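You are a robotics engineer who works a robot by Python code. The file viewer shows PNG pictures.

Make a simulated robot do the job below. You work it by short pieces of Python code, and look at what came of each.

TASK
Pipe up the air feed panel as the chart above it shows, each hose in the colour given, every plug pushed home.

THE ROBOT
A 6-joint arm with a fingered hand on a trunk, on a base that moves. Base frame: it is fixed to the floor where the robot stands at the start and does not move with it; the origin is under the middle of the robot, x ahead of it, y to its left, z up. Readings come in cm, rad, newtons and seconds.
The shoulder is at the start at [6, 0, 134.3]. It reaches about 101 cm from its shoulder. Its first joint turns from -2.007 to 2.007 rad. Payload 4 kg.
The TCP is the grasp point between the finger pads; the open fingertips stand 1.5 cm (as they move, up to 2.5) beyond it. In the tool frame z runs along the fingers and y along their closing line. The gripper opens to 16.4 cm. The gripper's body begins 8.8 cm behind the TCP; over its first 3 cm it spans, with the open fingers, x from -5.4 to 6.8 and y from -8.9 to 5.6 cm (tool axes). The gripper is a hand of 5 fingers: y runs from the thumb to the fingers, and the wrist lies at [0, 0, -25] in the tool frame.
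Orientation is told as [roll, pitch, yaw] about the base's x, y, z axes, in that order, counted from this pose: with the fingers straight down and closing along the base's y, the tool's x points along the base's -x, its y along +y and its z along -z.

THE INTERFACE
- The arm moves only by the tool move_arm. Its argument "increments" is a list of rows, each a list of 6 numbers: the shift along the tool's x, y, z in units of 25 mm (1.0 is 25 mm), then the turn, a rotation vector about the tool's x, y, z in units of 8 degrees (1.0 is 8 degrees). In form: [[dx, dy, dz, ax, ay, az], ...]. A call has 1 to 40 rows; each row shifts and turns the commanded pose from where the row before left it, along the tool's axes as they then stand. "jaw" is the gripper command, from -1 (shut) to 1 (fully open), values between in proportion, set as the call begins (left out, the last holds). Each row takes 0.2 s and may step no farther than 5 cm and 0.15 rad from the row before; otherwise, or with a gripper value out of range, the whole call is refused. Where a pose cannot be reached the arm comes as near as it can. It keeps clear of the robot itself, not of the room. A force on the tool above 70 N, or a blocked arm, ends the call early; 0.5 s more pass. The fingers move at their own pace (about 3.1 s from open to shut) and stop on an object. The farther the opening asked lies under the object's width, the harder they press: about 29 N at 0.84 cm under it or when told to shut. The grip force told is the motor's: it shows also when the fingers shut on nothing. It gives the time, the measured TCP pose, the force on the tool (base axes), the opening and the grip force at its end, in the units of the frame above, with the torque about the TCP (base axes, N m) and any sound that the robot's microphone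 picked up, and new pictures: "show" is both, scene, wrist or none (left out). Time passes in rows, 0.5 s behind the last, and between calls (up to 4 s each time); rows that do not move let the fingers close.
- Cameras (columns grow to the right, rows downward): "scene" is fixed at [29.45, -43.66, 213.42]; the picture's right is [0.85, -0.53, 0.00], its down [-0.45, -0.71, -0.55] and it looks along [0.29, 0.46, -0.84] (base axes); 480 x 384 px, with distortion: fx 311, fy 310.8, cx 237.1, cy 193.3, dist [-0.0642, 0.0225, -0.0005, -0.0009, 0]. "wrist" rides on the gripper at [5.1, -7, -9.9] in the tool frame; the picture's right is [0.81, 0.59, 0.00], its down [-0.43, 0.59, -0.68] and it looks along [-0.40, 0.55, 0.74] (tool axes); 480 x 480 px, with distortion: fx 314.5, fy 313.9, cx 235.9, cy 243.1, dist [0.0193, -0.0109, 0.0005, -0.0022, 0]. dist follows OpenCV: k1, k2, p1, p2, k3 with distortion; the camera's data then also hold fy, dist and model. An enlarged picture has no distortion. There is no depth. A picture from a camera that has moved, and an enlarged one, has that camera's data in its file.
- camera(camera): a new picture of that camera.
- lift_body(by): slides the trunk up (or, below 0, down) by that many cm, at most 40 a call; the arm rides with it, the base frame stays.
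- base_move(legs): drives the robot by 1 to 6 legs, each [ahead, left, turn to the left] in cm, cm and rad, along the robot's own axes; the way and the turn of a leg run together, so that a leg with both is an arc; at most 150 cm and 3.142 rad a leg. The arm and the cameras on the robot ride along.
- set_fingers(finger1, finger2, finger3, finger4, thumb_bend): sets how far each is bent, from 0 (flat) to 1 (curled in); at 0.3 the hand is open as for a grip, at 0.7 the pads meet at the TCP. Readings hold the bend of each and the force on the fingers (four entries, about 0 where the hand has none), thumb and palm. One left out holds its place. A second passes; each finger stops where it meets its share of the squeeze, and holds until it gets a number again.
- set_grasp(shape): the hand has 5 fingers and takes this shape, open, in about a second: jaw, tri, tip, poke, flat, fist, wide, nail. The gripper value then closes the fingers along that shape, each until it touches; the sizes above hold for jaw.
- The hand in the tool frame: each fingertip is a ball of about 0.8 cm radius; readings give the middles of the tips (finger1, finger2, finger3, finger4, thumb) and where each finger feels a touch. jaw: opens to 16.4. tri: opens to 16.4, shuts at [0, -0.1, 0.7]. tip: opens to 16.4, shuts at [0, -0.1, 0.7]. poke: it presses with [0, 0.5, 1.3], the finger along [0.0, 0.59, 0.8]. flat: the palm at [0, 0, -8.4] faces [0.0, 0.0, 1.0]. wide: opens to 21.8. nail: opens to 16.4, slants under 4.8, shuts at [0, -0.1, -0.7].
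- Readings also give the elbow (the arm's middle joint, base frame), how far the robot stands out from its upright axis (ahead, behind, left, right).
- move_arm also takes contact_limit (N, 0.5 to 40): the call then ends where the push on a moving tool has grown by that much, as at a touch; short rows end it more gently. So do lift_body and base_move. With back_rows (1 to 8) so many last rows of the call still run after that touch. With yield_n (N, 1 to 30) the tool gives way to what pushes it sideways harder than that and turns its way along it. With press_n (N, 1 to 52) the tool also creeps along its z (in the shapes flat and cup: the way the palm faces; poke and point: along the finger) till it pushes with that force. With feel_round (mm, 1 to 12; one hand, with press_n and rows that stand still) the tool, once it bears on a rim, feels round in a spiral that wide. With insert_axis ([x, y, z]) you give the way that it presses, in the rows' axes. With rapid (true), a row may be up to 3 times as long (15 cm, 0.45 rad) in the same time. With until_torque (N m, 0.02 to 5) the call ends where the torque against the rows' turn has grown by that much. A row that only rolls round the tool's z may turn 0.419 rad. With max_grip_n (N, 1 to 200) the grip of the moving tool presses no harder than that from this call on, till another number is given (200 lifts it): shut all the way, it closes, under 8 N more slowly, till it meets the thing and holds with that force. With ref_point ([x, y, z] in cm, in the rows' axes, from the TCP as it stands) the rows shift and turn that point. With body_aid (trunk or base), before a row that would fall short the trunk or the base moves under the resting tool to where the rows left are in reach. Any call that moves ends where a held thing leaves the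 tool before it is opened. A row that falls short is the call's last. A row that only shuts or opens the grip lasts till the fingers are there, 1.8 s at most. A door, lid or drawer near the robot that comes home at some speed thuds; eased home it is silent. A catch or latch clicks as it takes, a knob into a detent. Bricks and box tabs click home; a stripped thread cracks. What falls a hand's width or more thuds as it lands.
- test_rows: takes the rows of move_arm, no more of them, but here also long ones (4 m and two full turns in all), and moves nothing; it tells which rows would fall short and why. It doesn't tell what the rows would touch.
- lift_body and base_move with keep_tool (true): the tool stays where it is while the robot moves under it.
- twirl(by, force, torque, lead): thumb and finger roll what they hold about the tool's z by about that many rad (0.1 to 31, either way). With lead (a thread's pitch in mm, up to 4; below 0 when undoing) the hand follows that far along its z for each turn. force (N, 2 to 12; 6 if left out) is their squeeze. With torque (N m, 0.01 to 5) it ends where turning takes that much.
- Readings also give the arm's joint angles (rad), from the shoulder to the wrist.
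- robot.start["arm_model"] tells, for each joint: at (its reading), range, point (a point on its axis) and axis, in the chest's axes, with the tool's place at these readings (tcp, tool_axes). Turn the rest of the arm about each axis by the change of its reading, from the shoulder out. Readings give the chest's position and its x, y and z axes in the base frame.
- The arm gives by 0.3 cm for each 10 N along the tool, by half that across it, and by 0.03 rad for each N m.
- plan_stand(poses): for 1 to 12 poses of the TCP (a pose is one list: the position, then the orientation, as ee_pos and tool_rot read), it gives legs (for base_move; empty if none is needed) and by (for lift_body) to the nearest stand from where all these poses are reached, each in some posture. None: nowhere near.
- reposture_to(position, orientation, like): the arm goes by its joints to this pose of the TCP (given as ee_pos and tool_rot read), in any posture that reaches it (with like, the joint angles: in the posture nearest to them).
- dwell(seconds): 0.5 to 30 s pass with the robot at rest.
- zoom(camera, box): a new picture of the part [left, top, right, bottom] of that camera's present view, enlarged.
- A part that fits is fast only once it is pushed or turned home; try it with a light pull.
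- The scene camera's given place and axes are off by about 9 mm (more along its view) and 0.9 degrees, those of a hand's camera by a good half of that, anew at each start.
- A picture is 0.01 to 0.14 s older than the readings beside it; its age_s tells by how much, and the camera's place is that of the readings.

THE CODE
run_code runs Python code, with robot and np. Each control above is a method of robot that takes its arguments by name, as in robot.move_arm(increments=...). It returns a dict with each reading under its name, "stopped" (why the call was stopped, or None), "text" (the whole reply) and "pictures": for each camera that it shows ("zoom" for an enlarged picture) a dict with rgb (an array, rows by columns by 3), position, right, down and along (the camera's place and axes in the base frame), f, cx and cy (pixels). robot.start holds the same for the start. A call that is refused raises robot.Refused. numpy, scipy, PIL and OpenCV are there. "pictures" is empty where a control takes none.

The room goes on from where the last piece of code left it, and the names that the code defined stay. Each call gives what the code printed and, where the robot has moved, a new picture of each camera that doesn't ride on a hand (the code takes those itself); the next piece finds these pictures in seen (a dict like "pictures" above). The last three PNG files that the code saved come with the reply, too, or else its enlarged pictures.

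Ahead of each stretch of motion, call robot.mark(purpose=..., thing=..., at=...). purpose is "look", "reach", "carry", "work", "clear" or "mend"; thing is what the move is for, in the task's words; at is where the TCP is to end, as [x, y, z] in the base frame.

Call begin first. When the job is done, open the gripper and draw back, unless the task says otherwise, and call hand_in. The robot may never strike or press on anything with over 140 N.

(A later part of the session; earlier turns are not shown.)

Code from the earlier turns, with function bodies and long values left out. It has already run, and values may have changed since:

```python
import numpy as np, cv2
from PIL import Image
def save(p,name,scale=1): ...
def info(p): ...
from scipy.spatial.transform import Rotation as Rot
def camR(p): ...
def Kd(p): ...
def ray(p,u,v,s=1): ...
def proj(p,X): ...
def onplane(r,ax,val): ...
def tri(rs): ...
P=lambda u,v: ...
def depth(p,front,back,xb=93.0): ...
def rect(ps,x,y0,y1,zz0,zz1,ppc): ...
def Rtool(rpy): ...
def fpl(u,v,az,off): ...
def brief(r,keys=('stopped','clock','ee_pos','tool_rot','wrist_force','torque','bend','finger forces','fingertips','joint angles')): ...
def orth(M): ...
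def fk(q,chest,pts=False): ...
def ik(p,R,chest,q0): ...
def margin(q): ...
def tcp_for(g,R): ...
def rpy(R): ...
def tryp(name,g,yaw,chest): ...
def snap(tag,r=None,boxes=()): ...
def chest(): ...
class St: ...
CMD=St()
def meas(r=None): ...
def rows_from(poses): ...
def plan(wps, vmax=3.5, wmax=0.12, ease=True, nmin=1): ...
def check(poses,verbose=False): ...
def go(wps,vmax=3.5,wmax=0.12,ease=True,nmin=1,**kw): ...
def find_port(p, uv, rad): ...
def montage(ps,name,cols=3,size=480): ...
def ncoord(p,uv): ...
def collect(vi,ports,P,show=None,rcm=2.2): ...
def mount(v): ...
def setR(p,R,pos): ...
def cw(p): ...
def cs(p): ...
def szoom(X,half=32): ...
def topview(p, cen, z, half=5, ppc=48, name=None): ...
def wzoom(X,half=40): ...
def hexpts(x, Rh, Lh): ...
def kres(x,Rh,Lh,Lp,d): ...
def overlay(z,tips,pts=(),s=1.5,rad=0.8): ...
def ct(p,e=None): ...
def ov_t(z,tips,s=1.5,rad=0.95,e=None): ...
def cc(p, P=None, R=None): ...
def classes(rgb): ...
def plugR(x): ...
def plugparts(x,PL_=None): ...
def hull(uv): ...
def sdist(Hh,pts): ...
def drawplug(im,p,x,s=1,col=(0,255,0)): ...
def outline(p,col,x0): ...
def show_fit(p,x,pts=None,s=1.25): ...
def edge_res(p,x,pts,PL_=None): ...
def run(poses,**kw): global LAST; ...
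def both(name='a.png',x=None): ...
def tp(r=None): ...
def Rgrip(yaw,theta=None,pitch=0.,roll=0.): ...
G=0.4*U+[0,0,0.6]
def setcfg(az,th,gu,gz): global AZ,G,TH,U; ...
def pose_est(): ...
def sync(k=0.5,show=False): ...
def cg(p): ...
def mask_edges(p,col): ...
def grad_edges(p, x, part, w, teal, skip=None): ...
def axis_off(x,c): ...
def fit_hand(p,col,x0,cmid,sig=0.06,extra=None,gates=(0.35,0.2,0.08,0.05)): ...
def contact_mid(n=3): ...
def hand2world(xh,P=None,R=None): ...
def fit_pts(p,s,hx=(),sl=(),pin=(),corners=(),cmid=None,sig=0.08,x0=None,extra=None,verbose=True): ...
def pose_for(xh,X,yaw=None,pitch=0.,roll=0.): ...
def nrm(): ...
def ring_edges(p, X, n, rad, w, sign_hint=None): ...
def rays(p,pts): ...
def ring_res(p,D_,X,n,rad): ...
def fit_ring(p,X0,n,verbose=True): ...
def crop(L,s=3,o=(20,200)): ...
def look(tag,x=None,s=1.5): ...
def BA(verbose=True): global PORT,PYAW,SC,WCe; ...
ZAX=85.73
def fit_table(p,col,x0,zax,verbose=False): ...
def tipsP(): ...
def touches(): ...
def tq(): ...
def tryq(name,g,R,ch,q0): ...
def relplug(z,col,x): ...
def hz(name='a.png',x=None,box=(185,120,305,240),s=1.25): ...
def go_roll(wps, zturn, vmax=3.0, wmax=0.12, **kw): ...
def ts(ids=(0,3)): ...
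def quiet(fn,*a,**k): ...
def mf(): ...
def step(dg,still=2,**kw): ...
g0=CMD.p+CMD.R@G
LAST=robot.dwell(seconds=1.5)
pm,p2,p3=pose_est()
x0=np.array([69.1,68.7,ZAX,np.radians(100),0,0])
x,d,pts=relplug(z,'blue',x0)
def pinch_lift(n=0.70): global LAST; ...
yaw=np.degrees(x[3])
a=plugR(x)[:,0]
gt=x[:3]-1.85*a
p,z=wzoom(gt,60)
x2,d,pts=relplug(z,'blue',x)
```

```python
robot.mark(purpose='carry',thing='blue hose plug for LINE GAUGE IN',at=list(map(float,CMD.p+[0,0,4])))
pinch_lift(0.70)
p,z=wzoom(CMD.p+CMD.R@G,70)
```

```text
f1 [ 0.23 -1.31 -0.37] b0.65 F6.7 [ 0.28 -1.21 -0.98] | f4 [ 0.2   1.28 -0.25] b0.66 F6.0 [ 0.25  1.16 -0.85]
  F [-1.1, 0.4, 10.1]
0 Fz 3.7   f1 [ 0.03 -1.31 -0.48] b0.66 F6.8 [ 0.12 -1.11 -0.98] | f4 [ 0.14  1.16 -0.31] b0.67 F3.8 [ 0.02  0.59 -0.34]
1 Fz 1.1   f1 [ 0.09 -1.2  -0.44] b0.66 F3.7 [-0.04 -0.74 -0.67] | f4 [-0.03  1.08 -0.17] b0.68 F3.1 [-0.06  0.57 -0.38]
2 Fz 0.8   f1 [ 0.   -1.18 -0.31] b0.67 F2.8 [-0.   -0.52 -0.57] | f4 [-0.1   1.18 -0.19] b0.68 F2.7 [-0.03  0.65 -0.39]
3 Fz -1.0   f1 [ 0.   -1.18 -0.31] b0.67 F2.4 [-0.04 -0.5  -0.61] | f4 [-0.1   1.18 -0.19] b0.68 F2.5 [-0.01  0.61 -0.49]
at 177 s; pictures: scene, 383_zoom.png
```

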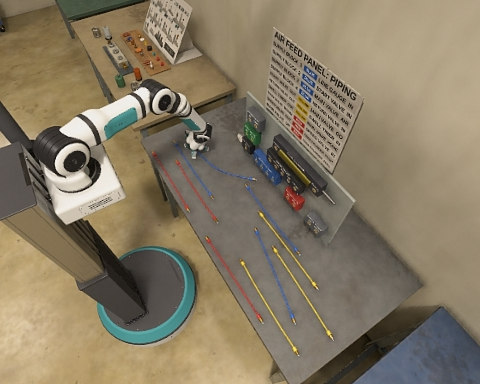

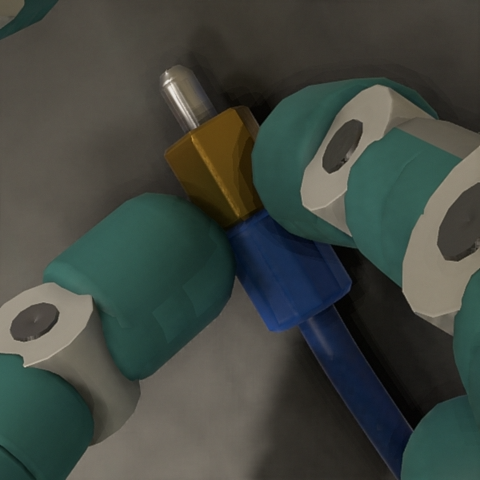

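```python
for dz in (0.1,0.2,0.3):
    step([0,0,dz],still=1); print('Fz %.1f'%mf()[2],LAST['stopped'],end=''); ts()
p,z=wzoom(CMD.p+CMD.R@G,70)
```

```text
Fz -0.1 None   f1 [ 0.   -1.18 -0.31] b0.67 F2.5 [-0.08 -0.52 -0.65] | f4 [-0.1   1.18 -0.19] b0.68 F2.6 [-0.02  0.6  -0.45]
Fz -0.4 None   f1 [ 0.   -1.18 -0.31] b0.67 F2.4 [-0.06 -0.51 -0.59] | f4 [-0.1   1.18 -0.19] b0.68 F2.5 [-0.02  0.59 -0.45]
Fz -1.3 None   f1 [ 0.   -1.18 -0.31] b0.67 F2.4 [-0.   -0.53 -0.54] | f4 [-0.1   1.18 -0.19] b0.68 F2.4 [-0.08  0.6  -0.49]
at 179 s; pictures: scene, 389_zoom.png
```

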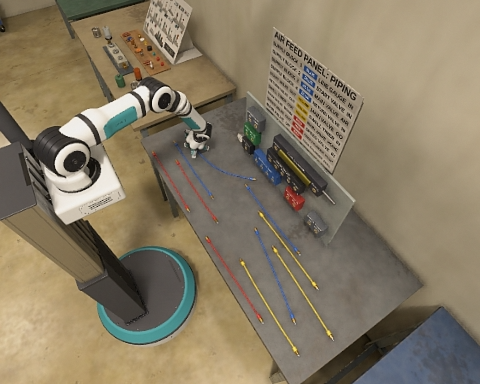

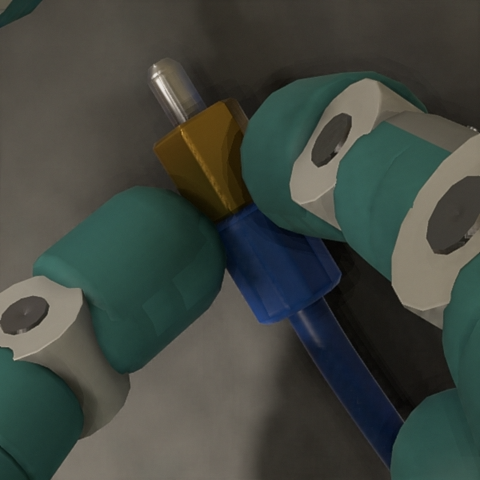

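```python
g0=CMD.p+CMD.R@G; gt=g0.copy(); gt[2]=88.4
quiet(go,[(gt,CMD.R)],vmax=0.35); print(LAST['stopped']); ts()
LAST=robot.set_fingers(finger2=0.57,finger3=0.57); ts((0,1,2,3)); tp()
LAST=robot.dwell(seconds=0.5); tp(); print(LAST['clock'])
p,z=wzoom(CMD.p+CMD.R@G,90)
```

```text
stopped in row 4: the held thing left the tool; the commanded pose is now the measured one
   f1 [-0.23 -0.62 -0.22] b0.70 F0.1  | f4 [-0.15  0.85 -0.04] b0.70 F0.1 
   f1 [-0.23 -0.62 -0.22] b0.70 F0.0  | f2 [-2.82 -0.87  1.4 ] b0.77 F0.0  | f3 [-2.89  0.82  1.51] b0.77 F0.0  | f4 [-0.15  0.85 -0.04] b0.70 F0.0 
f1 r0.61 s0.13 z0.66 b0.70 F0.0 | f2 r1.55 s0.05 z-2.08 b0.77 F0.0 | f3 r1.52 s-0.09 z-2.21 b0.77 F0.0 | f4 r0.88 s-0.05 z0.55 b0.70 F0.0 | th r4.86 s0.02 z0.58 b0.49 F0.0
f1 r0.61 s0.13 z0.66 b0.70 F0.0 | f2 r1.86 s-0.01 z-1.42 b0.73 F0.0 | f3 r1.87 s0.11 z-1.43 b0.73 F0.0 | f4 r0.88 s-0.05 z0.55 b0.70 F0.0 | th r4.86 s0.02 z0.58 b0.49 F0.1
182.0
at 182 s; pictures: scene, 395_zoom.png
```

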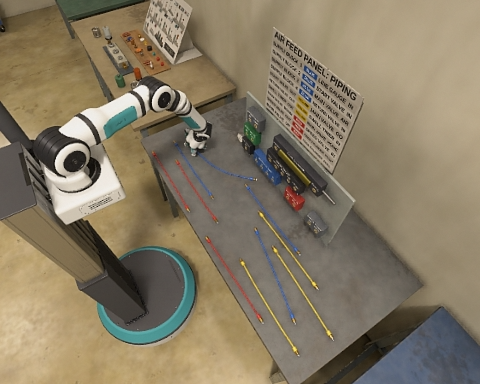

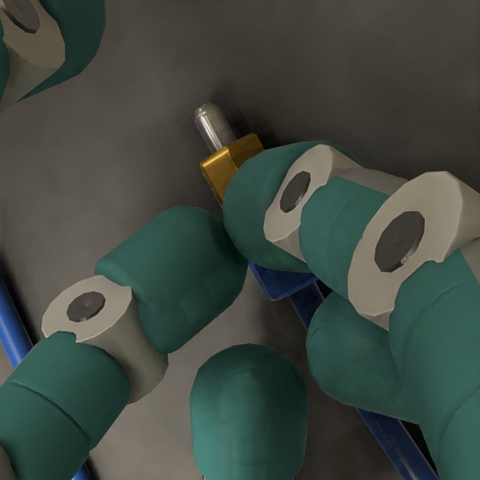

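```python
g0=CMD.p+CMD.R@G; print(g0)
robot.mark(purpose='mend',thing='blue hose plug for LINE GAUGE IN',at=list(map(float,CMD.p+[0,0,1.5])))
quiet(go,[(g0+[0,0,1.5],CMD.R)],vmax=1.2); tp()
LAST=robot.set_fingers(finger2=0.70,finger3=0.70,thumb_bend=0.70); tp()
LAST=robot.dwell(seconds=1.0); tp(); print(LAST['fingertips'],touches(),LAST['gripper_force'])
p,z=wzoom(CMD.p+CMD.R@G,90)
```

```text
[69.577 66.597 87.611]
f1 r0.61 s0.13 z0.66 b0.70 F0.0 | f2 r3.01 s-0.13 z0.20 b0.61 F0.0 | f3 r2.94 s-0.01 z0.10 b0.61 F0.1 | f4 r0.88 s-0.05 z0.55 b0.70 F0.1 | th r4.86 s0.02 z0.58 b0.49 F0.0
f1 r0.61 s0.13 z0.66 b0.70 F0.0 | f2 r1.39 s-0.01 z0.72 b0.67 F0.0 | f3 r1.15 s0.00 z0.69 b0.68 F0.0 | f4 r0.88 s-0.05 z0.55 b0.70 F0.1 | th r1.28 s0.04 z0.82 b0.70 F0.0
f1 r0.61 s0.13 z0.66 b0.70 F0.1 | f2 r1.30 s-0.05 z0.90 b0.66 F0.1 | f3 r1.19 s-0.11 z0.86 b0.67 F0.1 | f4 r0.89 s0.01 z0.61 b0.70 F0.0 | th r1.28 s0.04 z0.82 b0.70 F0.0
[[0.62, -0.06, 0.66], [0.8, 1.02, 0.9], [-0.61, 1.03, 0.86], [-0.84, -0.28, 0.61], [0.04, -1.28, 0.82]] [None, None, None, None, None] 0.1
at 185 s; pictures: scene, 401_zoom.png
```

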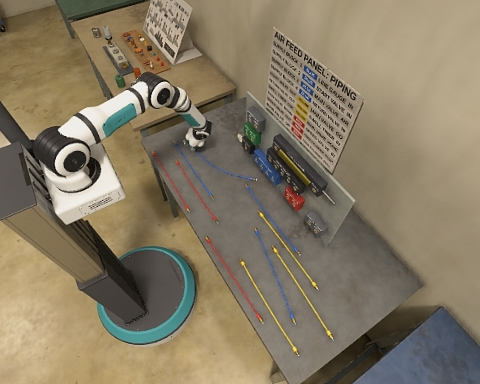

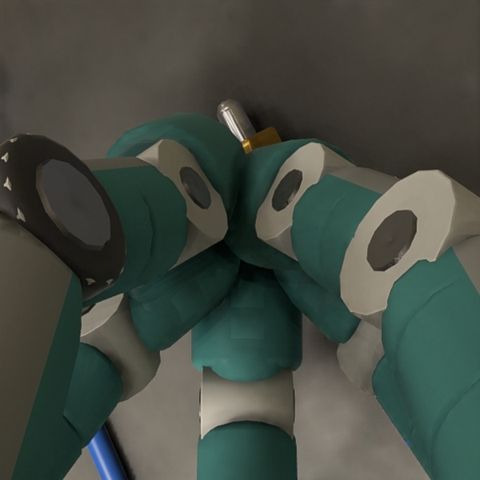

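```python
LAST=robot.set_grasp(shape='poke'); tp()
LAST=robot.set_fingers(finger1=0.57,finger4=0.57); tp()
LAST=robot.dwell(seconds=0.6); tp()
LAST=robot.set_fingers(thumb_bend=1.0); tp()
LAST=robot.dwell(seconds=1.0); tp()
x0=x.copy(); p,z=wzoom(x0[:3]+[0,-1.3,0],60)
x,d,pts=relplug(z,'blue',x0); print(x[:3],np.degrees(x[3:]), CMD.p+CMD.R@G)
Image.fromarray(show_fit(cc(z),x,pts,1.5)).save('a.png'); save(p,'w.png',1.5)
```

```text
f1 r2.58 s0.06 z-3.10 b0.76 F0.1 | f2 r2.65 s0.01 z-3.01 b0.75 F0.0 | f3 r2.62 s-0.03 z-3.02 b0.75 F0.0 | f4 r2.61 s-0.01 z-2.98 b0.75 F0.1 | th r-0.02 s0.02 z0.50 b0.81 F0.1
f1 r1.59 s-0.08 z-2.01 b0.76 F0.0 | f2 r2.72 s0.02 z-3.24 b0.76 F0.0 | f3 r2.76 s0.02 z-3.13 b0.76 F0.0 | f4 r1.55 s0.04 z-2.00 b0.76 F0.0 | th r-0.01 s0.00 z0.67 b0.81 F0.0
f1 r2.00 s0.04 z-1.10 b0.71 F0.1 | f2 r2.72 s0.02 z-3.24 b0.76 F0.0 | f3 r2.76 s0.02 z-3.13 b0.76 F0.0 | f4 r2.08 s0.22 z-1.09 b0.71 F0.1 | th r-0.01 s0.00 z0.67 b0.81 F0.1
f1 r3.62 s-0.04 z0.46 b0.57 F0.0 | f2 r2.72 s0.02 z-3.24 b0.76 F0.1 | f3 r2.76 s0.02 z-3.13 b0.76 F0.0 | f4 r3.56 s-0.03 z0.56 b0.57 F0.0 | th r-2.82 s-0.01 z-4.06 b1.00 F0.1
f1 r3.64 s0.07 z0.66 b0.56 F0.1 | f2 r2.72 s0.02 z-3.24 b0.76 F0.1 | f3 r2.76 s0.02 z-3.13 b0.76 F0.0 | f4 r3.69 s-0.01 z0.63 b0.56 F0.0 | th r-2.82 s-0.01 z-4.06 b0.99 F0.1
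hex front rel G [ 1.552  0.061 -3.389] dyaw -1.4 e 0.004614857573503028
[69.296 68.142 85.73 ] [97.435  0.     5.996] [69.577 66.597 89.111]
at 190 s; pictures: scene, a.png, w.png
```

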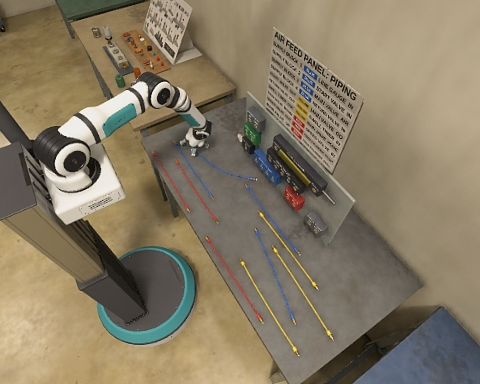

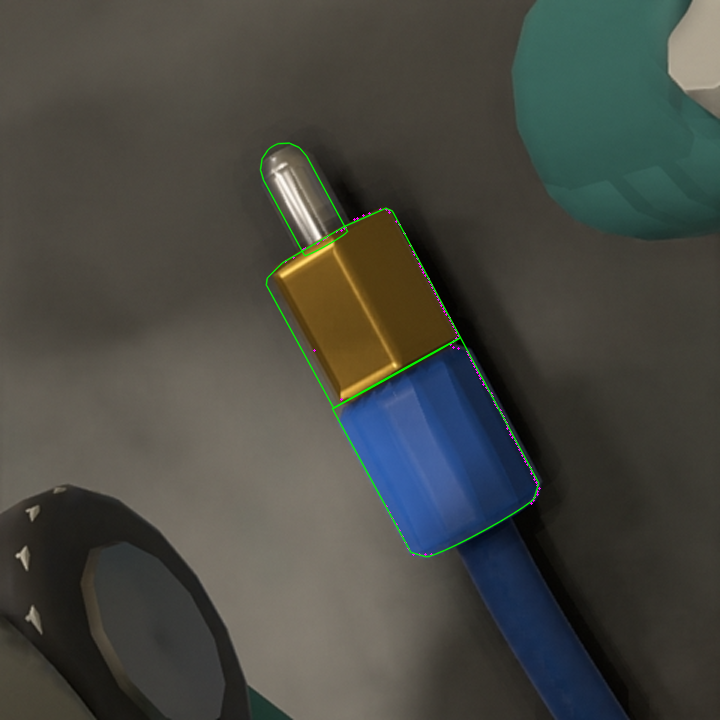

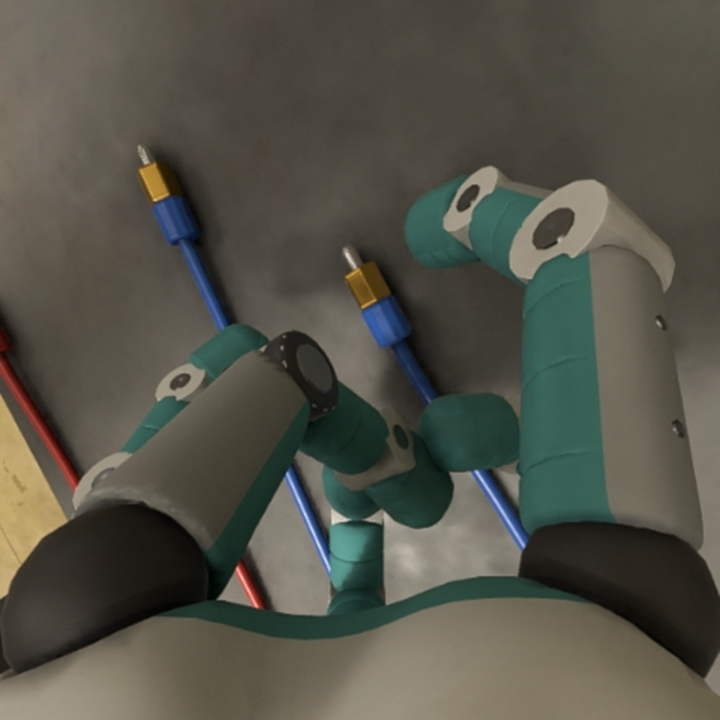

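```python
yaw=np.degrees(x[3]); a=plugR(x)[:,0]; gt=x[:3]-2.25*a; gt[2]=86.35
robot.mark(purpose='reach',thing='blue hose plug for LINE GAUGE IN',at=list(map(float,tcp_for(gt,Rgrip(yaw)))))
LAST=robot.set_fingers(finger1=0.64,finger4=0.64); ts()
go([(gt,Rgrip(yaw))],vmax=1.0,wmax=0.06); ts()
p,z=wzoom(gt,60); x2,d,pts=relplug(z,'blue',x); Image.fromarray(show_fit(cc(z),x2,pts,1.5)).save('a.png')
for i in range(8):
    ff=LAST['finger forces']
    if max(ff[:4])>0.6: break
    step([0,0,-0.08],still=0); print('%.2f Fz %.1f'%((CMD.p+CMD.R@G)[2],LAST['wrist_force'][2]),LAST['finger forces'],end=''); ts()
```

```text
f1 [ 0.34 -2.05  0.14] b0.63 F0.0  | f4 [0.3  2.12 0.03] b0.63 F0.1 
rows 5 margin 40 deg, max dq 0.02, min|q5| 36, end q [ -21.   89.   64. -118.  -36. -132.]
t 192.8 g [69.319 66.018 86.309] dp [-0.268  0.105 -0.043] dr [ 0.19  0.08 -0.07] F [-0.3, 0.0, 0.9]
   f1 [ 0.16 -1.9   0.01] b0.64 F0.0  | f4 [ 0.27  1.96 -0.06] b0.64 F0.1 
hex front rel G [ 2.263 -0.06  -0.62 ] dyaw -0.9 e 0.011549260862758677
86.27 Fz -0.2 [0.1, 0.0, 0.0, 0.1, 0.0, 0.1]   f1 [ 0.16 -1.9   0.01] b0.64 F0.1  | f4 [ 0.27  1.96 -0.06] b0.64 F0.1 
86.19 Fz -1.0 [0.0, 0.1, 0.0, 0.0, 0.0, 0.0]   f1 [ 0.16 -1.9   0.01] b0.64 F0.0  | f4 [ 0.27  1.96 -0.06] b0.64 F0.0 
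86.11 Fz -0.2 [0.1, 0.1, 0.1, 0.0, 0.1, 0.0]   f1 [ 0.16 -1.9   0.01] b0.64 F0.1  | f4 [ 0.27  1.96 -0.06] b0.64 F0.0 
86.03 Fz 0.9 [0.1, 0.0, 0.1, 0.2, 0.0, 0.1]   f1 [ 0.16 -1.9   0.01] b0.64 F0.1  | f4 [ 0.27  1.96 -0.06] b0.64 F0.2 
85.95 Fz 1.1 [0.3, 0.1, 0.1, 0.3, 0.0, 0.1]   f1 [ 0.16 -1.9   0.01] b0.64 F0.3 [ 0.29 -1.98 -1.  ] | f4 [ 0.27  1.96 -0.06] b0.64 F0.3 
85.87 Fz 4.1 [1.9, 0.1, 0.0, 1.3, 0.0, 0.0]   f1 [ 0.38 -1.92  0.12] b0.64 F1.9 [ 0.35 -1.92 -0.9 ] | f4 [0.32 1.91 0.03] b0.64 F1.3 [ 0.41  1.92 -0.91]
at 196 s; pictures: scene, a.png
```

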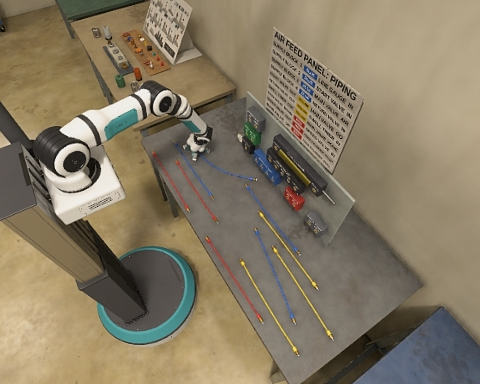

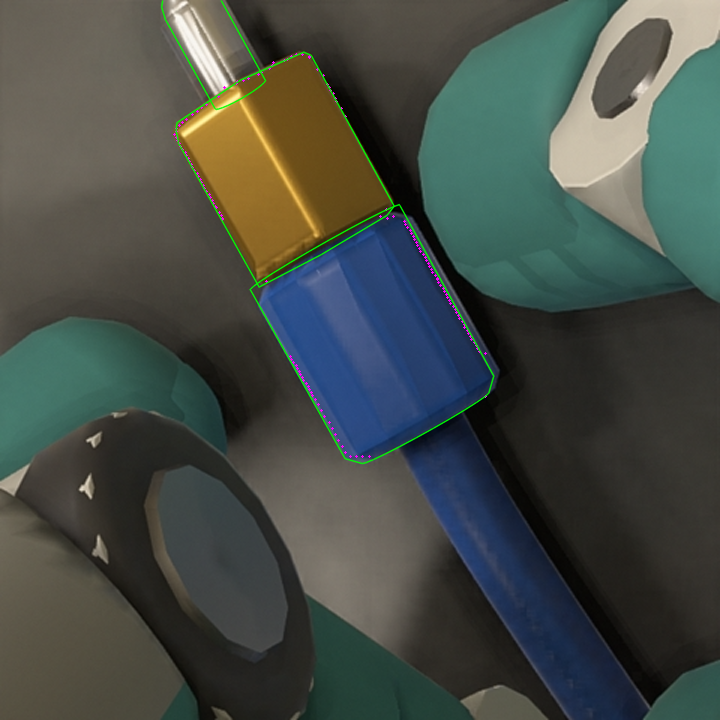

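```python
step([0,0,86.21-(CMD.p+CMD.R@G)[2]],still=0)
LAST=robot.set_fingers(finger1=0.70,finger4=0.70); ts(); print(LAST['wrist_force'])
LAST=robot.dwell(seconds=0.5); ts(); print(mf())
p,z=wzoom(CMD.p+CMD.R@G,70)
```

```text
f1 [ 0.11 -1.16 -0.4 ] b0.66 F9.7 [ 0.05 -0.72 -0.52] | f4 [ 0.1   1.27 -0.37] b0.66 F11.7 [ 0.18  0.82 -0.63]
[-1.5, -1.0, 7.5]
   f1 [ 0.12 -1.22 -0.29] b0.66 F9.6 [ 0.15 -0.68 -0.46] | f4 [ 0.1   1.27 -0.37] b0.66 F11.5 [ 0.23  0.84 -0.6 ]
[-1.16 -0.68  7.88]
at 198 s; pictures: scene, 426_zoom.png
```

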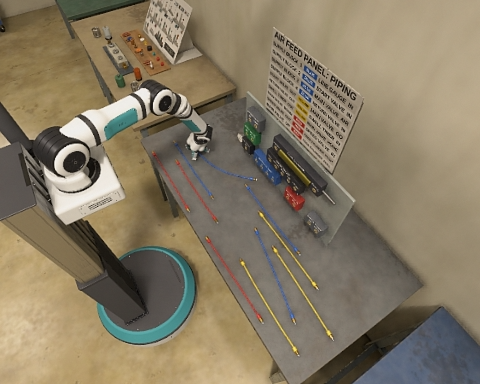

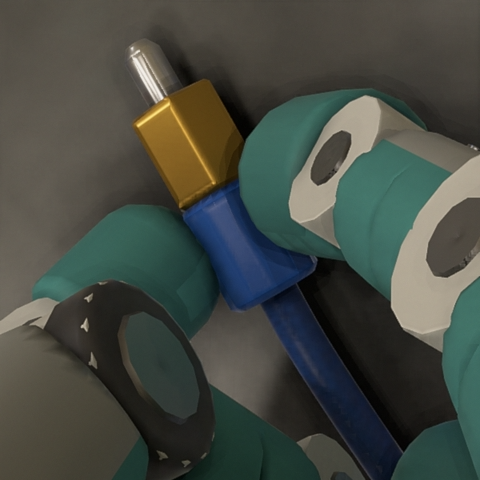

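```python
robot.mark(purpose='carry',thing='blue hose plug for LINE GAUGE IN',at=list(map(float,CMD.p+[0,0,2])))
for dz in (0.1,0.1,0.15,0.2,0.3):
    step([0,0,dz],still=0); print('%.2f Fz %.1f'%((CMD.p+CMD.R@G)[2],LAST['wrist_force'][2]),LAST['stopped'],end=''); ts()
    if LAST['stopped']: break
p,z=wzoom(CMD.p+CMD.R@G,70)
```

```text
86.04 Fz 5.0 None   f1 [ 0.19 -1.21 -0.29] b0.66 F8.9 [ 0.11 -0.7  -0.53] | f4 [ 0.1   1.27 -0.37] b0.66 F9.4 [ 0.13  0.71 -0.51]
86.14 Fz 3.2 None   f1 [ 0.05 -1.19 -0.33] b0.66 F8.4 [ 0.14 -0.71 -0.48] | f4 [ 0.01  1.24 -0.43] b0.66 F8.0 [ 0.17  0.65 -0.51]
86.29 Fz 1.3 None   f1 [ 0.05 -1.19 -0.33] b0.66 F7.0 [ 0.08 -0.7  -0.53] | f4 [ 0.01  1.24 -0.43] b0.67 F7.2 [-0.05  0.57 -0.58]
86.49 Fz -1.0 None   f1 [-0.01 -1.22 -0.38] b0.66 F6.4 [ 0.04 -0.65 -0.5 ] | f4 [-0.09  1.08 -0.28] b0.67 F6.5 [ 0.02  0.67 -0.64]
86.79 Fz 0.0 None   f1 [-0.01 -1.22 -0.38] b0.66 F6.5 [-0.03 -0.66 -0.5 ] | f4 [-0.09  1.08 -0.28] b0.67 F6.5 [-0.03  0.6  -0.49]
at 201 s; pictures: scene, 434_zoom.png
```

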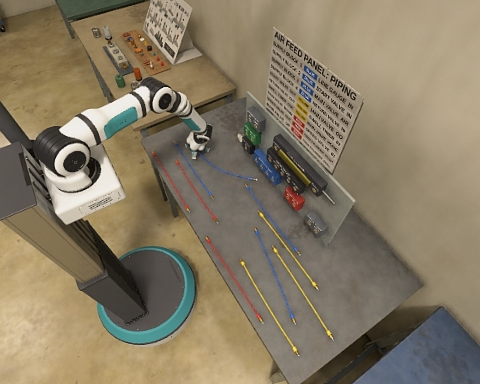

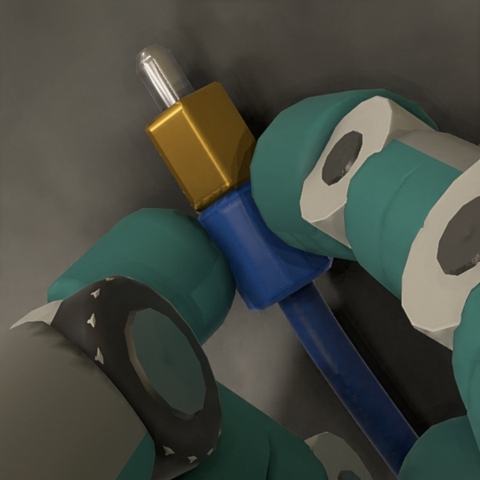

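```python
g0=CMD.p+CMD.R@G; gt=g0.copy(); gt[2]=88.4
quiet(go,[(gt,CMD.R)],vmax=0.4); print(LAST['stopped']); ts()
if not LAST['stopped']:
    LAST=robot.set_fingers(finger2=0.52,finger3=0.52); ts((0,1,2,3)); tp()
    LAST=robot.dwell(seconds=0.5); tp(); print(LAST['clock'])
p,z=wzoom(CMD.p+CMD.R@G,90)
```

```text
stopped in row 7: the held thing left the tool; the commanded pose is now the measured one
   f1 [ 0.05 -1.12 -0.24] b0.68 F0.0  | f4 [-0.43  0.08 -0.06] b0.73 F0.0
at 203 s; pictures: scene, 438_zoom.png
```

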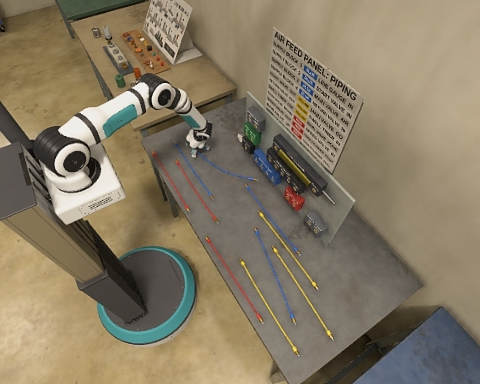

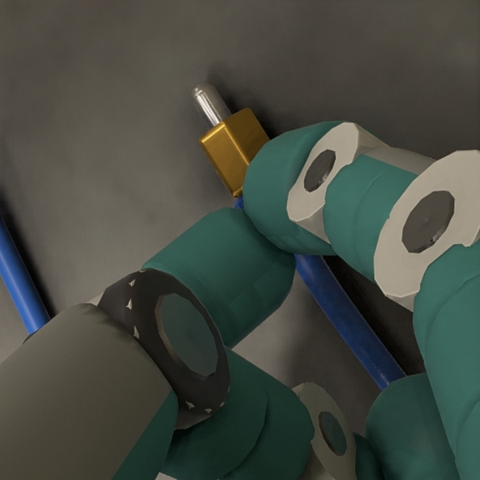

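```python
print(LAST['text']); tp()
p,z=wzoom(x[:3]+[0,-1.3,0],60); xo=x.copy()
x2,d,pts=relplug(z,'blue',xo); print(xo[:3],x2[:3],np.degrees(x2[3:]), CMD.p+CMD.R@G)
Image.fromarray(show_fit(cc(z),x2,pts,1.5)).save('a.png')
print(robot.start.keys()); print(robot.start.get('arm_model',{}).keys())
print([k for k in dir(robot) if not k.startswith('_')])
```

```text
clock: 202.8
ee_pos: [69.6, 65.36, 88.73]
tool_rot: [-0.561, 0.001, -3.014]
wrist_force: [-0.3, 0.5, -0.3]
torque: [0.01, -0.01, 0.01]
grip_width: 4.25
gripper_force: 0.0
shape: fingers
bend: [0.68, 0.76, 0.76, 0.73, 1.0]
finger forces: [0.0, 0.0, 0.1, 0.0, 0.0, 0.0]
fingertips: [[1.12, -0.29, 0.83], [1.58, 2.21, -3.24], [-1.64, 2.22, -3.13], [-0.08, 0.03, 0.42], [-0.01, 2.82, -4.06]]
joint angles: [-0.36, 1.492, 0.0, 1.19, -2.042, -0.623, -2.313]
elbow: [51.14, 44.57, 144.73]
joints allow a turn about the tool's z of: [5.236, -0.698]
trunk travel left (down, up): [-98.6, 0.4]
robot x, y, heading: [12.08, 31.95, 0.003]
stands out: [65.7, 33.5, 36.1, 30.9]
chest position: [12.15, 32.46, 145.73]
chest axes: [[1.0, -0.0029, -0.0021], [0.0028, 1.0, -0.0018], [0.0021, 0.0018, 1.0]]
stopped in row 7: the held thing left the tool; the commanded pose is now the measured one
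f1 r1.15 s0.07 z0.83 b0.68 F0.0 | f2 r2.72 s0.02 z-3.24 b0.76 F0.0 | f3 r2.76 s0.02 z-3.13 b0.76 F0.1 | f4 r0.07 s-0.05 z0.42 b0.73 F0.0 | th r-2.82 s-0.01 z-4.06 b1.00 F0.0
hex front rel G [ 3.658  0.154 -2.698] dyaw 2.5 e 0.007928972971311093
[69.296 68.142 85.73 ] [68.903 69.603 85.73 ] [99.885  0.    23.271] [69.52  65.987 88.419]
dict_keys(['stopped', 'text', 'clock', 'ee_pos', 'tool_rot', 'wrist_force', 'torque', 'grip_width', 'gripper_force', 'shape', 'bend', 'finger forces', 'fingertips', 'joint angles', 'elbow', 'trunk travel left (down, up)', 'robot x, y, heading', 'stands out', 'chest position', 'chest axes', 'pictures', 'arm_model'])
dict_keys(['at', 'range', 'point', 'axis', 'slides', 'tcp', 'tool_axes'])
['Refused', 'start']
at 203 s; pictures: a.png
```

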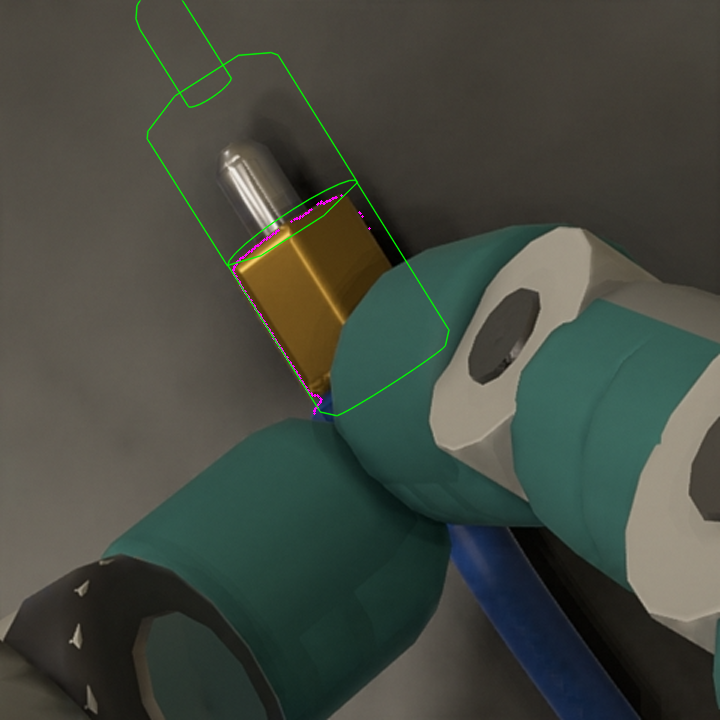

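```python
LAST=robot.set_fingers(finger1=0.635,finger4=0.635); ts()
p,z=wzoom(xo[:3]+[0,-1.3,0],60)
x,d,pts=relplug(z,'blue',xo); print(x[:3],np.degrees(x[3:]))
Image.fromarray(show_fit(cc(z),x,pts,1.5)).save('a.png')
```

```text
f1 [ 0.37 -2.17  0.14] b0.63 F0.0  | f4 [0.16 1.73 0.08] b0.66 F0.1 
hex front rel G [ 2.269  0.156 -2.694] dyaw 1.8 e 0.006411493503385945
[69.078 68.225 85.73 ] [99.198  0.    -7.411]
at 204 s; pictures: scene, a.png
```

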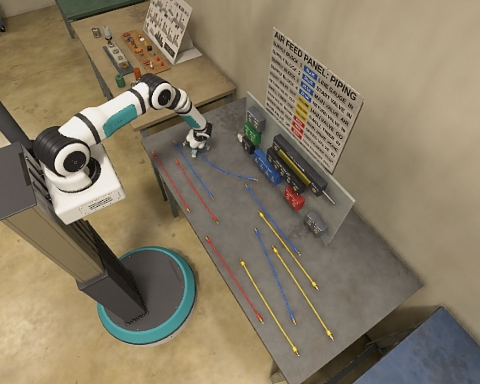

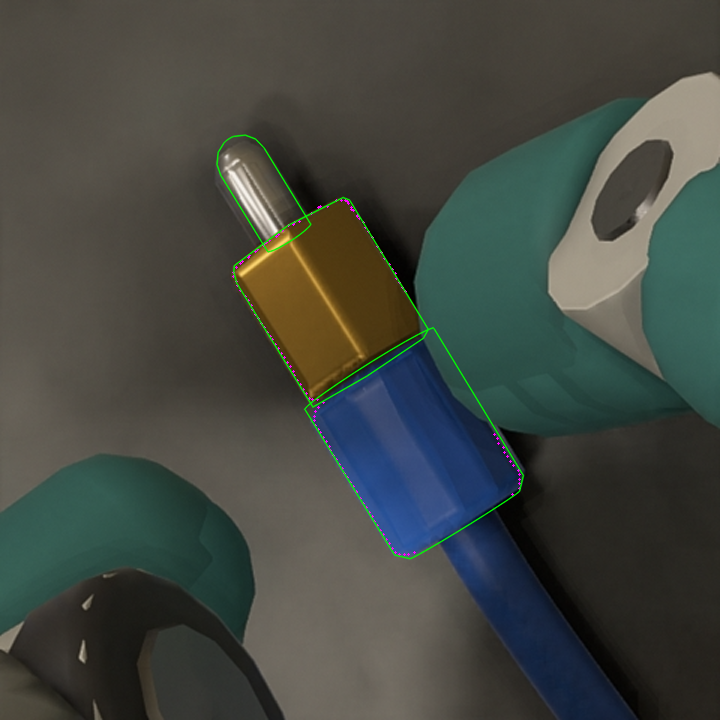

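```python
LOG=[]
def rec(tag):
    z=robot.zoom(camera='wrist',box=[185,130,305,250])['pictures']['zoom']; T=tipsP(); tt=touches(); Rg=Rgrip(0)
    LOG.append((tag,z,T,[None if t is None else Rg@(np.array(t)-G) for t in tt],list(LAST['finger forces']),list(LAST['bend']),(CMD.p+CMD.R@G)[2]))
    print(tag,'z %.2f Fz %.1f'%((CMD.p+CMD.R@G)[2],LAST['wrist_force'][2]),LAST['stopped'] or '',end=''); ts()
def touch_down(z0=85.8,fmin=0.6):
    for i in range(10):
        if max(LAST['finger forces'][:4])>fmin or (CMD.p+CMD.R@G)[2]<z0: break
        step([0,0,-0.08],still=0)
yaw=np.degrees(x[3]); a=plugR(x)[:,0]; gt=x[:3]-2.15*a; gt[2]=86.05
robot.mark(purpose='mend',thing='blue hose plug for LINE GAUGE IN',at=list(map(float,tcp_for(gt,Rgrip(yaw)))))
go([(gt,Rgrip(yaw))],vmax=1.0,wmax=0.06); touch_down(); rec('down')
LAST=robot.set_fingers(finger1=0.675,finger4=0.675); rec('shut')
LAST=robot.dwell(seconds=0.5); rec('dwell')
```

```text
rows 5 margin 40 deg, max dq 0.03, min|q5| 36, end q [ -21.   90.   63. -120.  -37. -131.]
t 205.1 g [69.441 66.104 86.238] dp [0.017 0.001 0.187] dr [-0.03  0.4  -0.34] F [0.0, 0.5, -0.4]
down z 85.81 Fz 1.1    f1 [ 0.25 -2.1   0.18] b0.63 F1.0 [ 0.31 -2.16 -0.82] | f4 [0.37 2.08 0.08] b0.63 F0.5 [ 0.47  2.13 -0.92]
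shut z 85.81 Fz 4.8    f1 [ 0.01 -1.41  0.03] b0.67 F3.7 [ 0.05 -1.38 -1.06] | f4 [ 0.11  1.35 -0.1 ] b0.67 F1.2 [ 0.16  1.51 -1.13]
dwell z 85.81 Fz 4.5    f1 [ 0.01 -1.41  0.03] b0.67 F3.4 [ 0.06 -1.5  -0.98] | f4 [0.26 1.62 0.01] b0.65 F0.8 [ 0.36  1.73 -1.  ]
at 209 s; pictures: scene, 450_zoom.png, 452_zoom.png, 454_zoom.png
```

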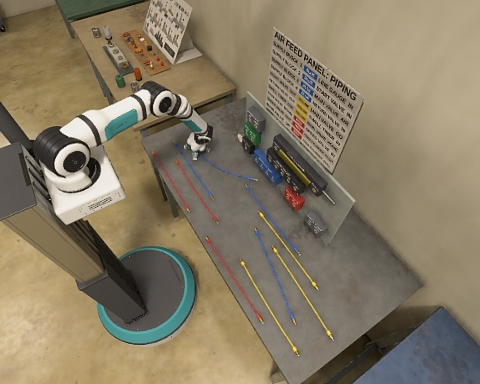

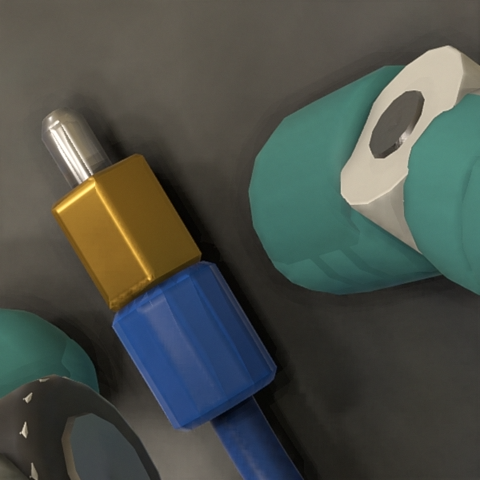

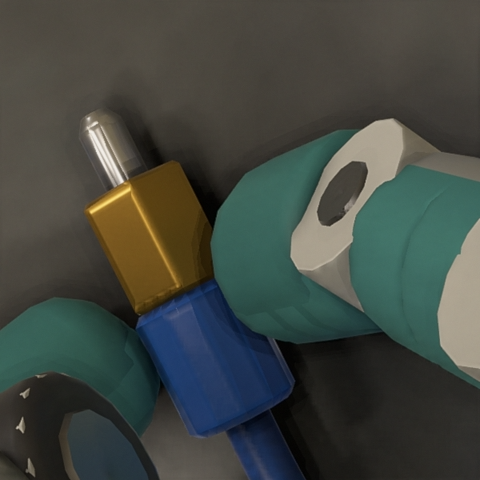

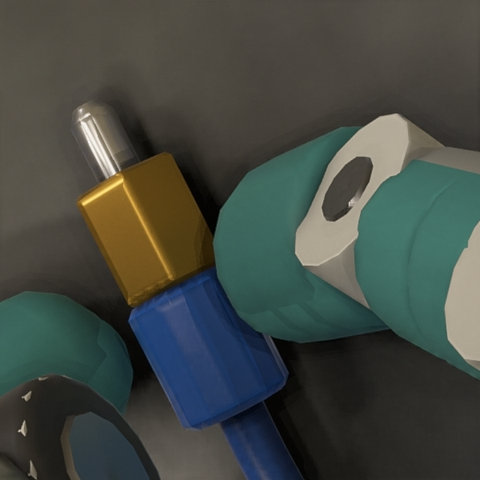

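```python
def rec(tag,pic=False):
    z=robot.zoom(camera='wrist',box=[185,130,305,250])['pictures']['zoom'] if pic else None; T=tipsP(); tt=touches(); Rg=Rgrip(0)
    LOG.append((tag,z,T,[None if t is None else Rg@(np.array(t)-G) for t in tt],list(LAST['finger forces']),list(LAST['bend']),(CMD.p+CMD.R@G)[2]))
    print(tag,'t%.1f z %.2f Fz %.1f gf %.1f'%(LAST['clock'],(CMD.p+CMD.R@G)[2],LAST['wrist_force'][2],LAST['gripper_force']),LAST['stopped'] or '',end=''); ts()
for i in range(2):
    LAST=robot.dwell(seconds=0.5); rec('dwell')
LAST=robot.set_fingers(finger1=0.685,finger4=0.685); rec('shut',1)
for i in range(3):
    LAST=robot.dwell(seconds=0.5); rec('dwell',i==2)
print(LAST['text'])
```

```text
dwell t209.4 z 85.81 Fz 5.0 gf 2.8    f1 [ 0.23 -1.35  0.01] b0.67 F1.3 [ 0.23 -1.33 -0.82] | f4 [ 0.12  1.33 -0.04] b0.67 F4.1 [ 0.27  1.34 -1.03]
dwell t209.9 z 85.81 Fz 5.4 gf 3.4    f1 [ 0.16 -1.61  0.01] b0.65 F2.7 [ 0.24 -1.59 -0.99] | f4 [-0.21  1.56 -0.04] b0.67 F3.9 [-0.14  1.57 -0.96]
shut t211.2 z 85.81 Fz 3.5 gf 4.0    f1 [-0.17 -1.14  0.  ] b0.70 F5.5 [-0.11 -0.9  -0.63] | f4 [0.08 1.41 0.1 ] b0.67 F2.0 [-0.02  0.8  -0.17]
dwell t211.7 z 85.81 Fz 10.4 gf 8.9    f1 [-0.13 -1.   -0.17] b0.69 F9.6 [ 0.01 -0.68 -0.56] | f4 [ 0.22  1.27 -0.18] b0.66 F9.0 [ 0.16  0.91 -0.52]
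dwell t212.2 z 85.81 Fz 3.3 gf 3.1    f1 [ 0.83 -1.49  0.28] b0.64 F1.0 [ 0.64 -0.92 -0.04] | f4 [-0.06  0.98  0.02] b0.69 F3.9 [ 0.1   0.8  -0.79]
dwell t212.8 z 85.81 Fz 6.9 gf 4.7    f1 [-0.03 -1.37 -0.08] b0.67 F3.7 [-0.09 -1.04 -0.57] | f4 [-0.38  1.1  -0.06] b0.70 F5.9 [-0.43  0.72 -0.79]
clock: 212.8
ee_pos: [69.71, 65.72, 86.41]
tool_rot: [-0.562, -0.002, -2.979]
wrist_force: [1.5, 0.2, 6.9]
mean force: [-0.5, 1.15, 4.53]
torque: [0.05, 0.01, 0.0]
grip_width: 4.2
gripper_force: 4.7
shape: fingers
bend: [0.67, 0.76, 0.76, 0.7, 1.0]
finger forces: [3.7, 0.0, 0.1, 5.9, 0.1, 0.0]
fingertips: [[1.37, -0.3, 0.65], [1.58, 2.21, -3.24], [-1.64, 2.22, -3.13], [-1.1, -0.01, 0.45], [-0.01, 2.82, -4.06]]
touch: [[1.04, 0.01, 1.03], -, -, [-0.72, 0.41, 1.04], -]
joint angles: [-0.361, 1.578, 0.0, 1.079, -2.091, -0.649, -2.286]
elbow: [50.69, 44.25, 141.96]
trunk travel left (down, up): [-98.6, 0.4]
robot x, y, heading: [12.08, 31.95, 0.003]
stands out: [66.2, 33.5, 36.5, 30.9]
chest position: [12.07, 32.32, 145.8]
chest axes: [[1.0, -0.0028, -0.0017], [0.0028, 1.0, -0.0017], [0.0017, 0.0017, 1.0]]
at 213 s; pictures: scene, 459_zoom.png, 463_zoom.png
```

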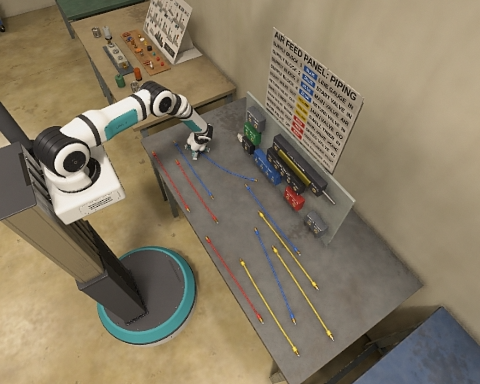

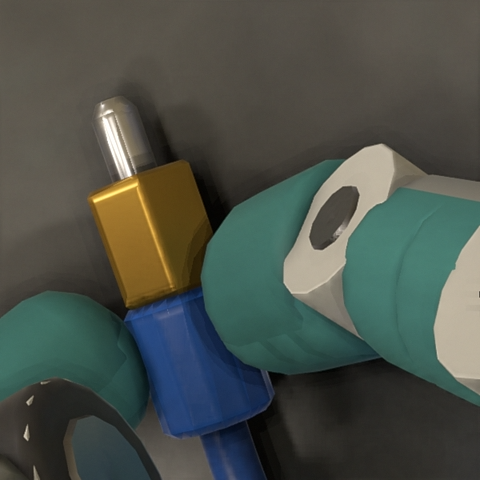

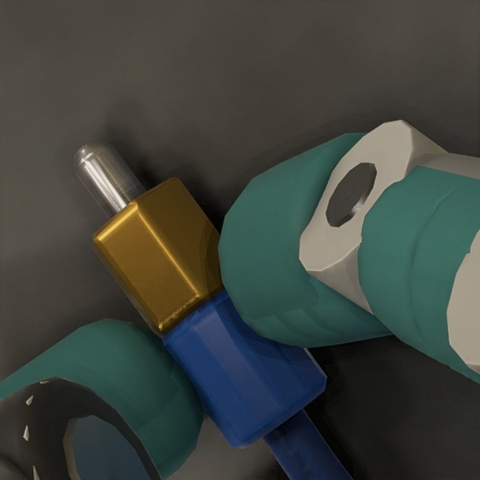

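```python
step([0,0,0.15],still=0); rec('up')
step([0,0,0.15],still=0); rec('up',1)
for i in range(3):
    LAST=robot.dwell(seconds=0.5); rec('dwell',i==2)
```

```text
up t214.0 z 85.96 Fz 5.3 gf 4.3    f1 [-0.58 -1.29 -0.24] b0.69 F3.6 [-0.58 -0.86 -0.79] | f4 [-0.72  1.22 -0.15] b0.70 F5.7 [-0.63  0.99 -0.86]
up t214.7 z 86.11 Fz 2.3 gf 2.0    f1 [-0.53 -1.21 -0.21] b0.69 F2.4 [-0.33 -0.89 -0.66] | f4 [0.7  0.71 0.43] b0.68 F1.3 [ 0.51  0.2  -0.06]
dwell t215.2 z 86.11 Fz 2.2 gf 1.3    f1 [-0.62 -1.12 -0.2 ] b0.70 F0.9 [-0.37 -0.42 -0.34] | f4 [-0.01  1.53 -0.14] b0.66 F1.1 [-0.23  1.03 -0.61]
dwell t215.7 z 86.11 Fz 2.7 gf 4.8    f1 [-0.55 -1.26 -0.24] b0.69 F5.0 [-0.38 -0.92 -0.6 ] | f4 [0.24 0.95 0.02] b0.68 F3.7 [ 0.07  0.52 -0.32]
dwell t216.2 z 86.11 Fz 1.9 gf 4.8    f1 [-0.55 -1.26 -0.24] b0.69 F5.9 [-0.39 -0.86 -0.56] | f4 [0.2  0.94 0.04] b0.69 F4.0 [-0.01  0.38 -0.35]
at 216 s; pictures: scene, 467_zoom.png, 471_zoom.png
```

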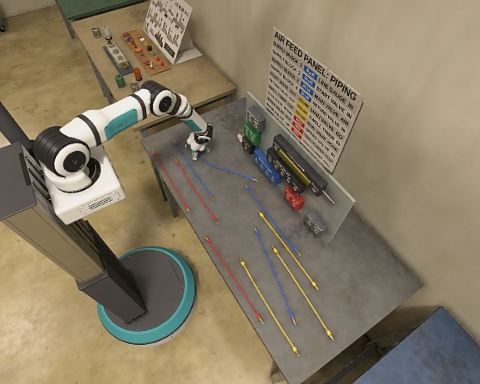

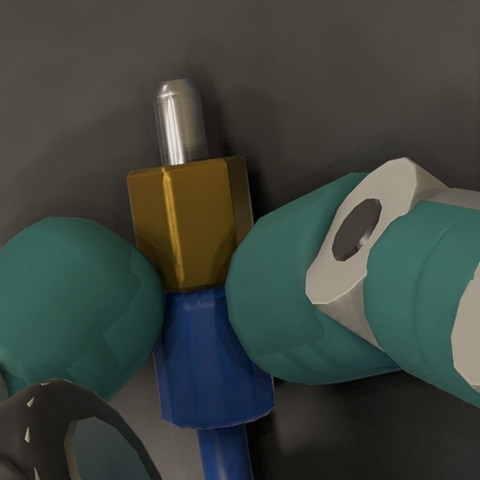

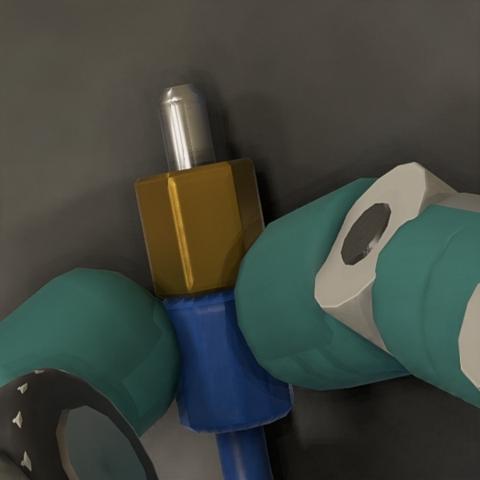

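```python
for i,dz in enumerate((0.15,0.2,0.3,0.3,0.4,0.4,0.5)):
    step([0,0,dz],still=0); rec('up',i in (1,4,6))
    if LAST['stopped']: break
```

```text
up t216.6 z 86.26 Fz 0.4 gf 3.0    f1 [-0.64 -1.33 -0.35] b0.69 F2.8 [-0.43 -0.8  -0.36] | f4 [0.12 0.74 0.03] b0.70 F2.9 [ 0.04  0.27 -0.35]
up t217.3 z 86.46 Fz 0.5 gf 0.1    f1 [-0.6  -1.12 -0.14] b0.70 F0.0  | f4 [ 0.01  1.29 -0.1 ] b0.68 F0.0 
up t218.0 z 86.76 Fz 0.7 gf 0.1    f1 [-0.64 -0.99 -0.01] b0.71 F0.1  | f4 [ 0.12  1.17 -0.09] b0.68 F0.0 
up t218.5 z 87.06 Fz -0.3 gf 0.0    f1 [-0.64 -0.99 -0.01] b0.71 F0.1  | f4 [ 0.12  1.17 -0.09] b0.68 F0.0 
up t219.2 z 87.46 Fz 0.4 gf 0.0    f1 [-0.64 -0.99 -0.01] b0.71 F0.1  | f4 [ 0.12  1.17 -0.09] b0.68 F0.0 
up t219.7 z 87.86 Fz 0.7 gf 0.0    f1 [-0.64 -0.99 -0.01] b0.71 F0.0  | f4 [ 0.12  1.17 -0.09] b0.68 F0.0 
up t220.2 z 88.36 Fz -0.1 gf 0.0    f1 [-0.64 -0.99 -0.01] b0.71 F0.1  | f4 [ 0.12  1.17 -0.09] b0.68 F0.0
at 220 s; pictures: scene, 475_zoom.png, 479_zoom.png, 482_zoom.png
```

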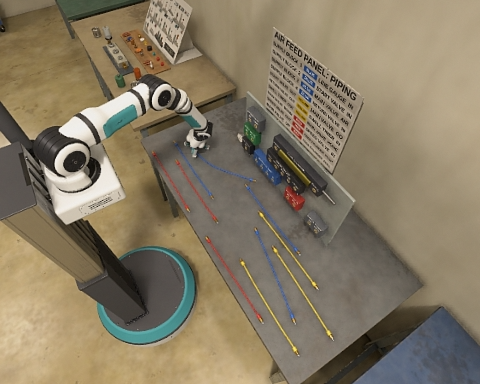

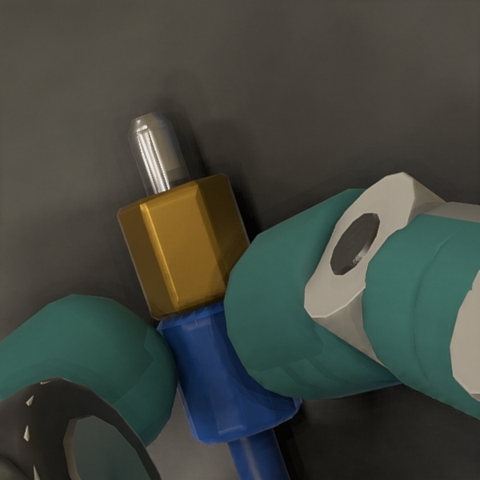

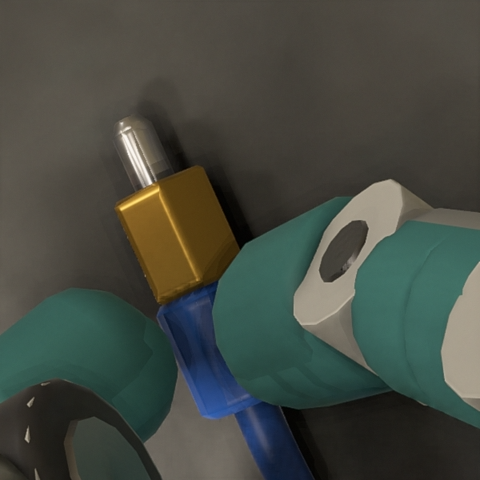

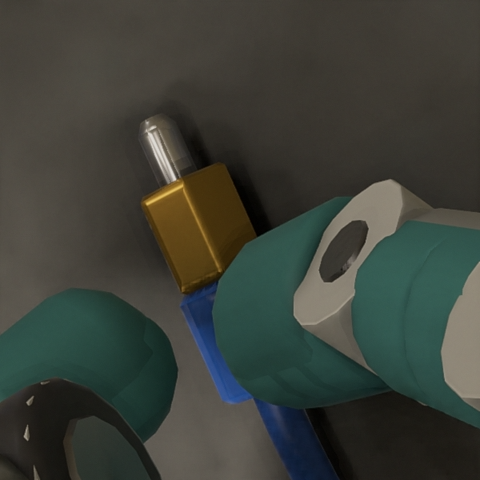

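```python
FP={}
def fpic(tag):
    p=robot.camera(camera='wrist')['pictures']['wrist']; z=robot.zoom(camera='wrist',box=[90,110,390,410])['pictures']['zoom']
    FP[tag]=(p,z,np.array(LAST['fingertips'])); tp()
LAST=robot.set_grasp(shape='poke'); LAST=robot.dwell(seconds=0.5); fpic('poke')
LAST=robot.set_fingers(thumb_bend=0.5,finger3=0.55,finger4=0.8); tp()
LAST=robot.dwell(seconds=2.0); fpic('f4_80')
save(FP['poke'][1],'a.png',2); save(FP['f4_80'][1],'b.png',2)
```

```text
f1 r2.78 s0.02 z-3.17 b0.76 F0.0 | f2 r2.72 s0.02 z-3.24 b0.76 F0.1 | f3 r2.76 s0.02 z-3.13 b0.76 F0.0 | f4 r2.74 s0.00 z-3.20 b0.76 F0.0 | th r-0.03 s0.01 z0.57 b0.84 F0.0
f1 r2.78 s0.02 z-3.17 b0.76 F0.0 | f2 r2.72 s0.02 z-3.24 b0.76 F0.1 | f3 r1.74 s-0.03 z-2.03 b0.76 F0.0 | f4 r0.66 s0.07 z-2.62 b0.83 F0.1 | th r4.38 s-0.01 z1.25 b0.34 F0.0
f1 r2.78 s0.02 z-3.17 b0.76 F0.0 | f2 r2.72 s0.02 z-3.24 b0.76 F0.1 | f3 r3.74 s0.00 z0.60 b0.56 F0.1 | f4 r-1.06 s-0.01 z-1.31 b0.83 F0.0 | th r4.75 s0.01 z0.50 b0.50 F0.0
at 225 s; pictures: scene, a.png, b.png
```

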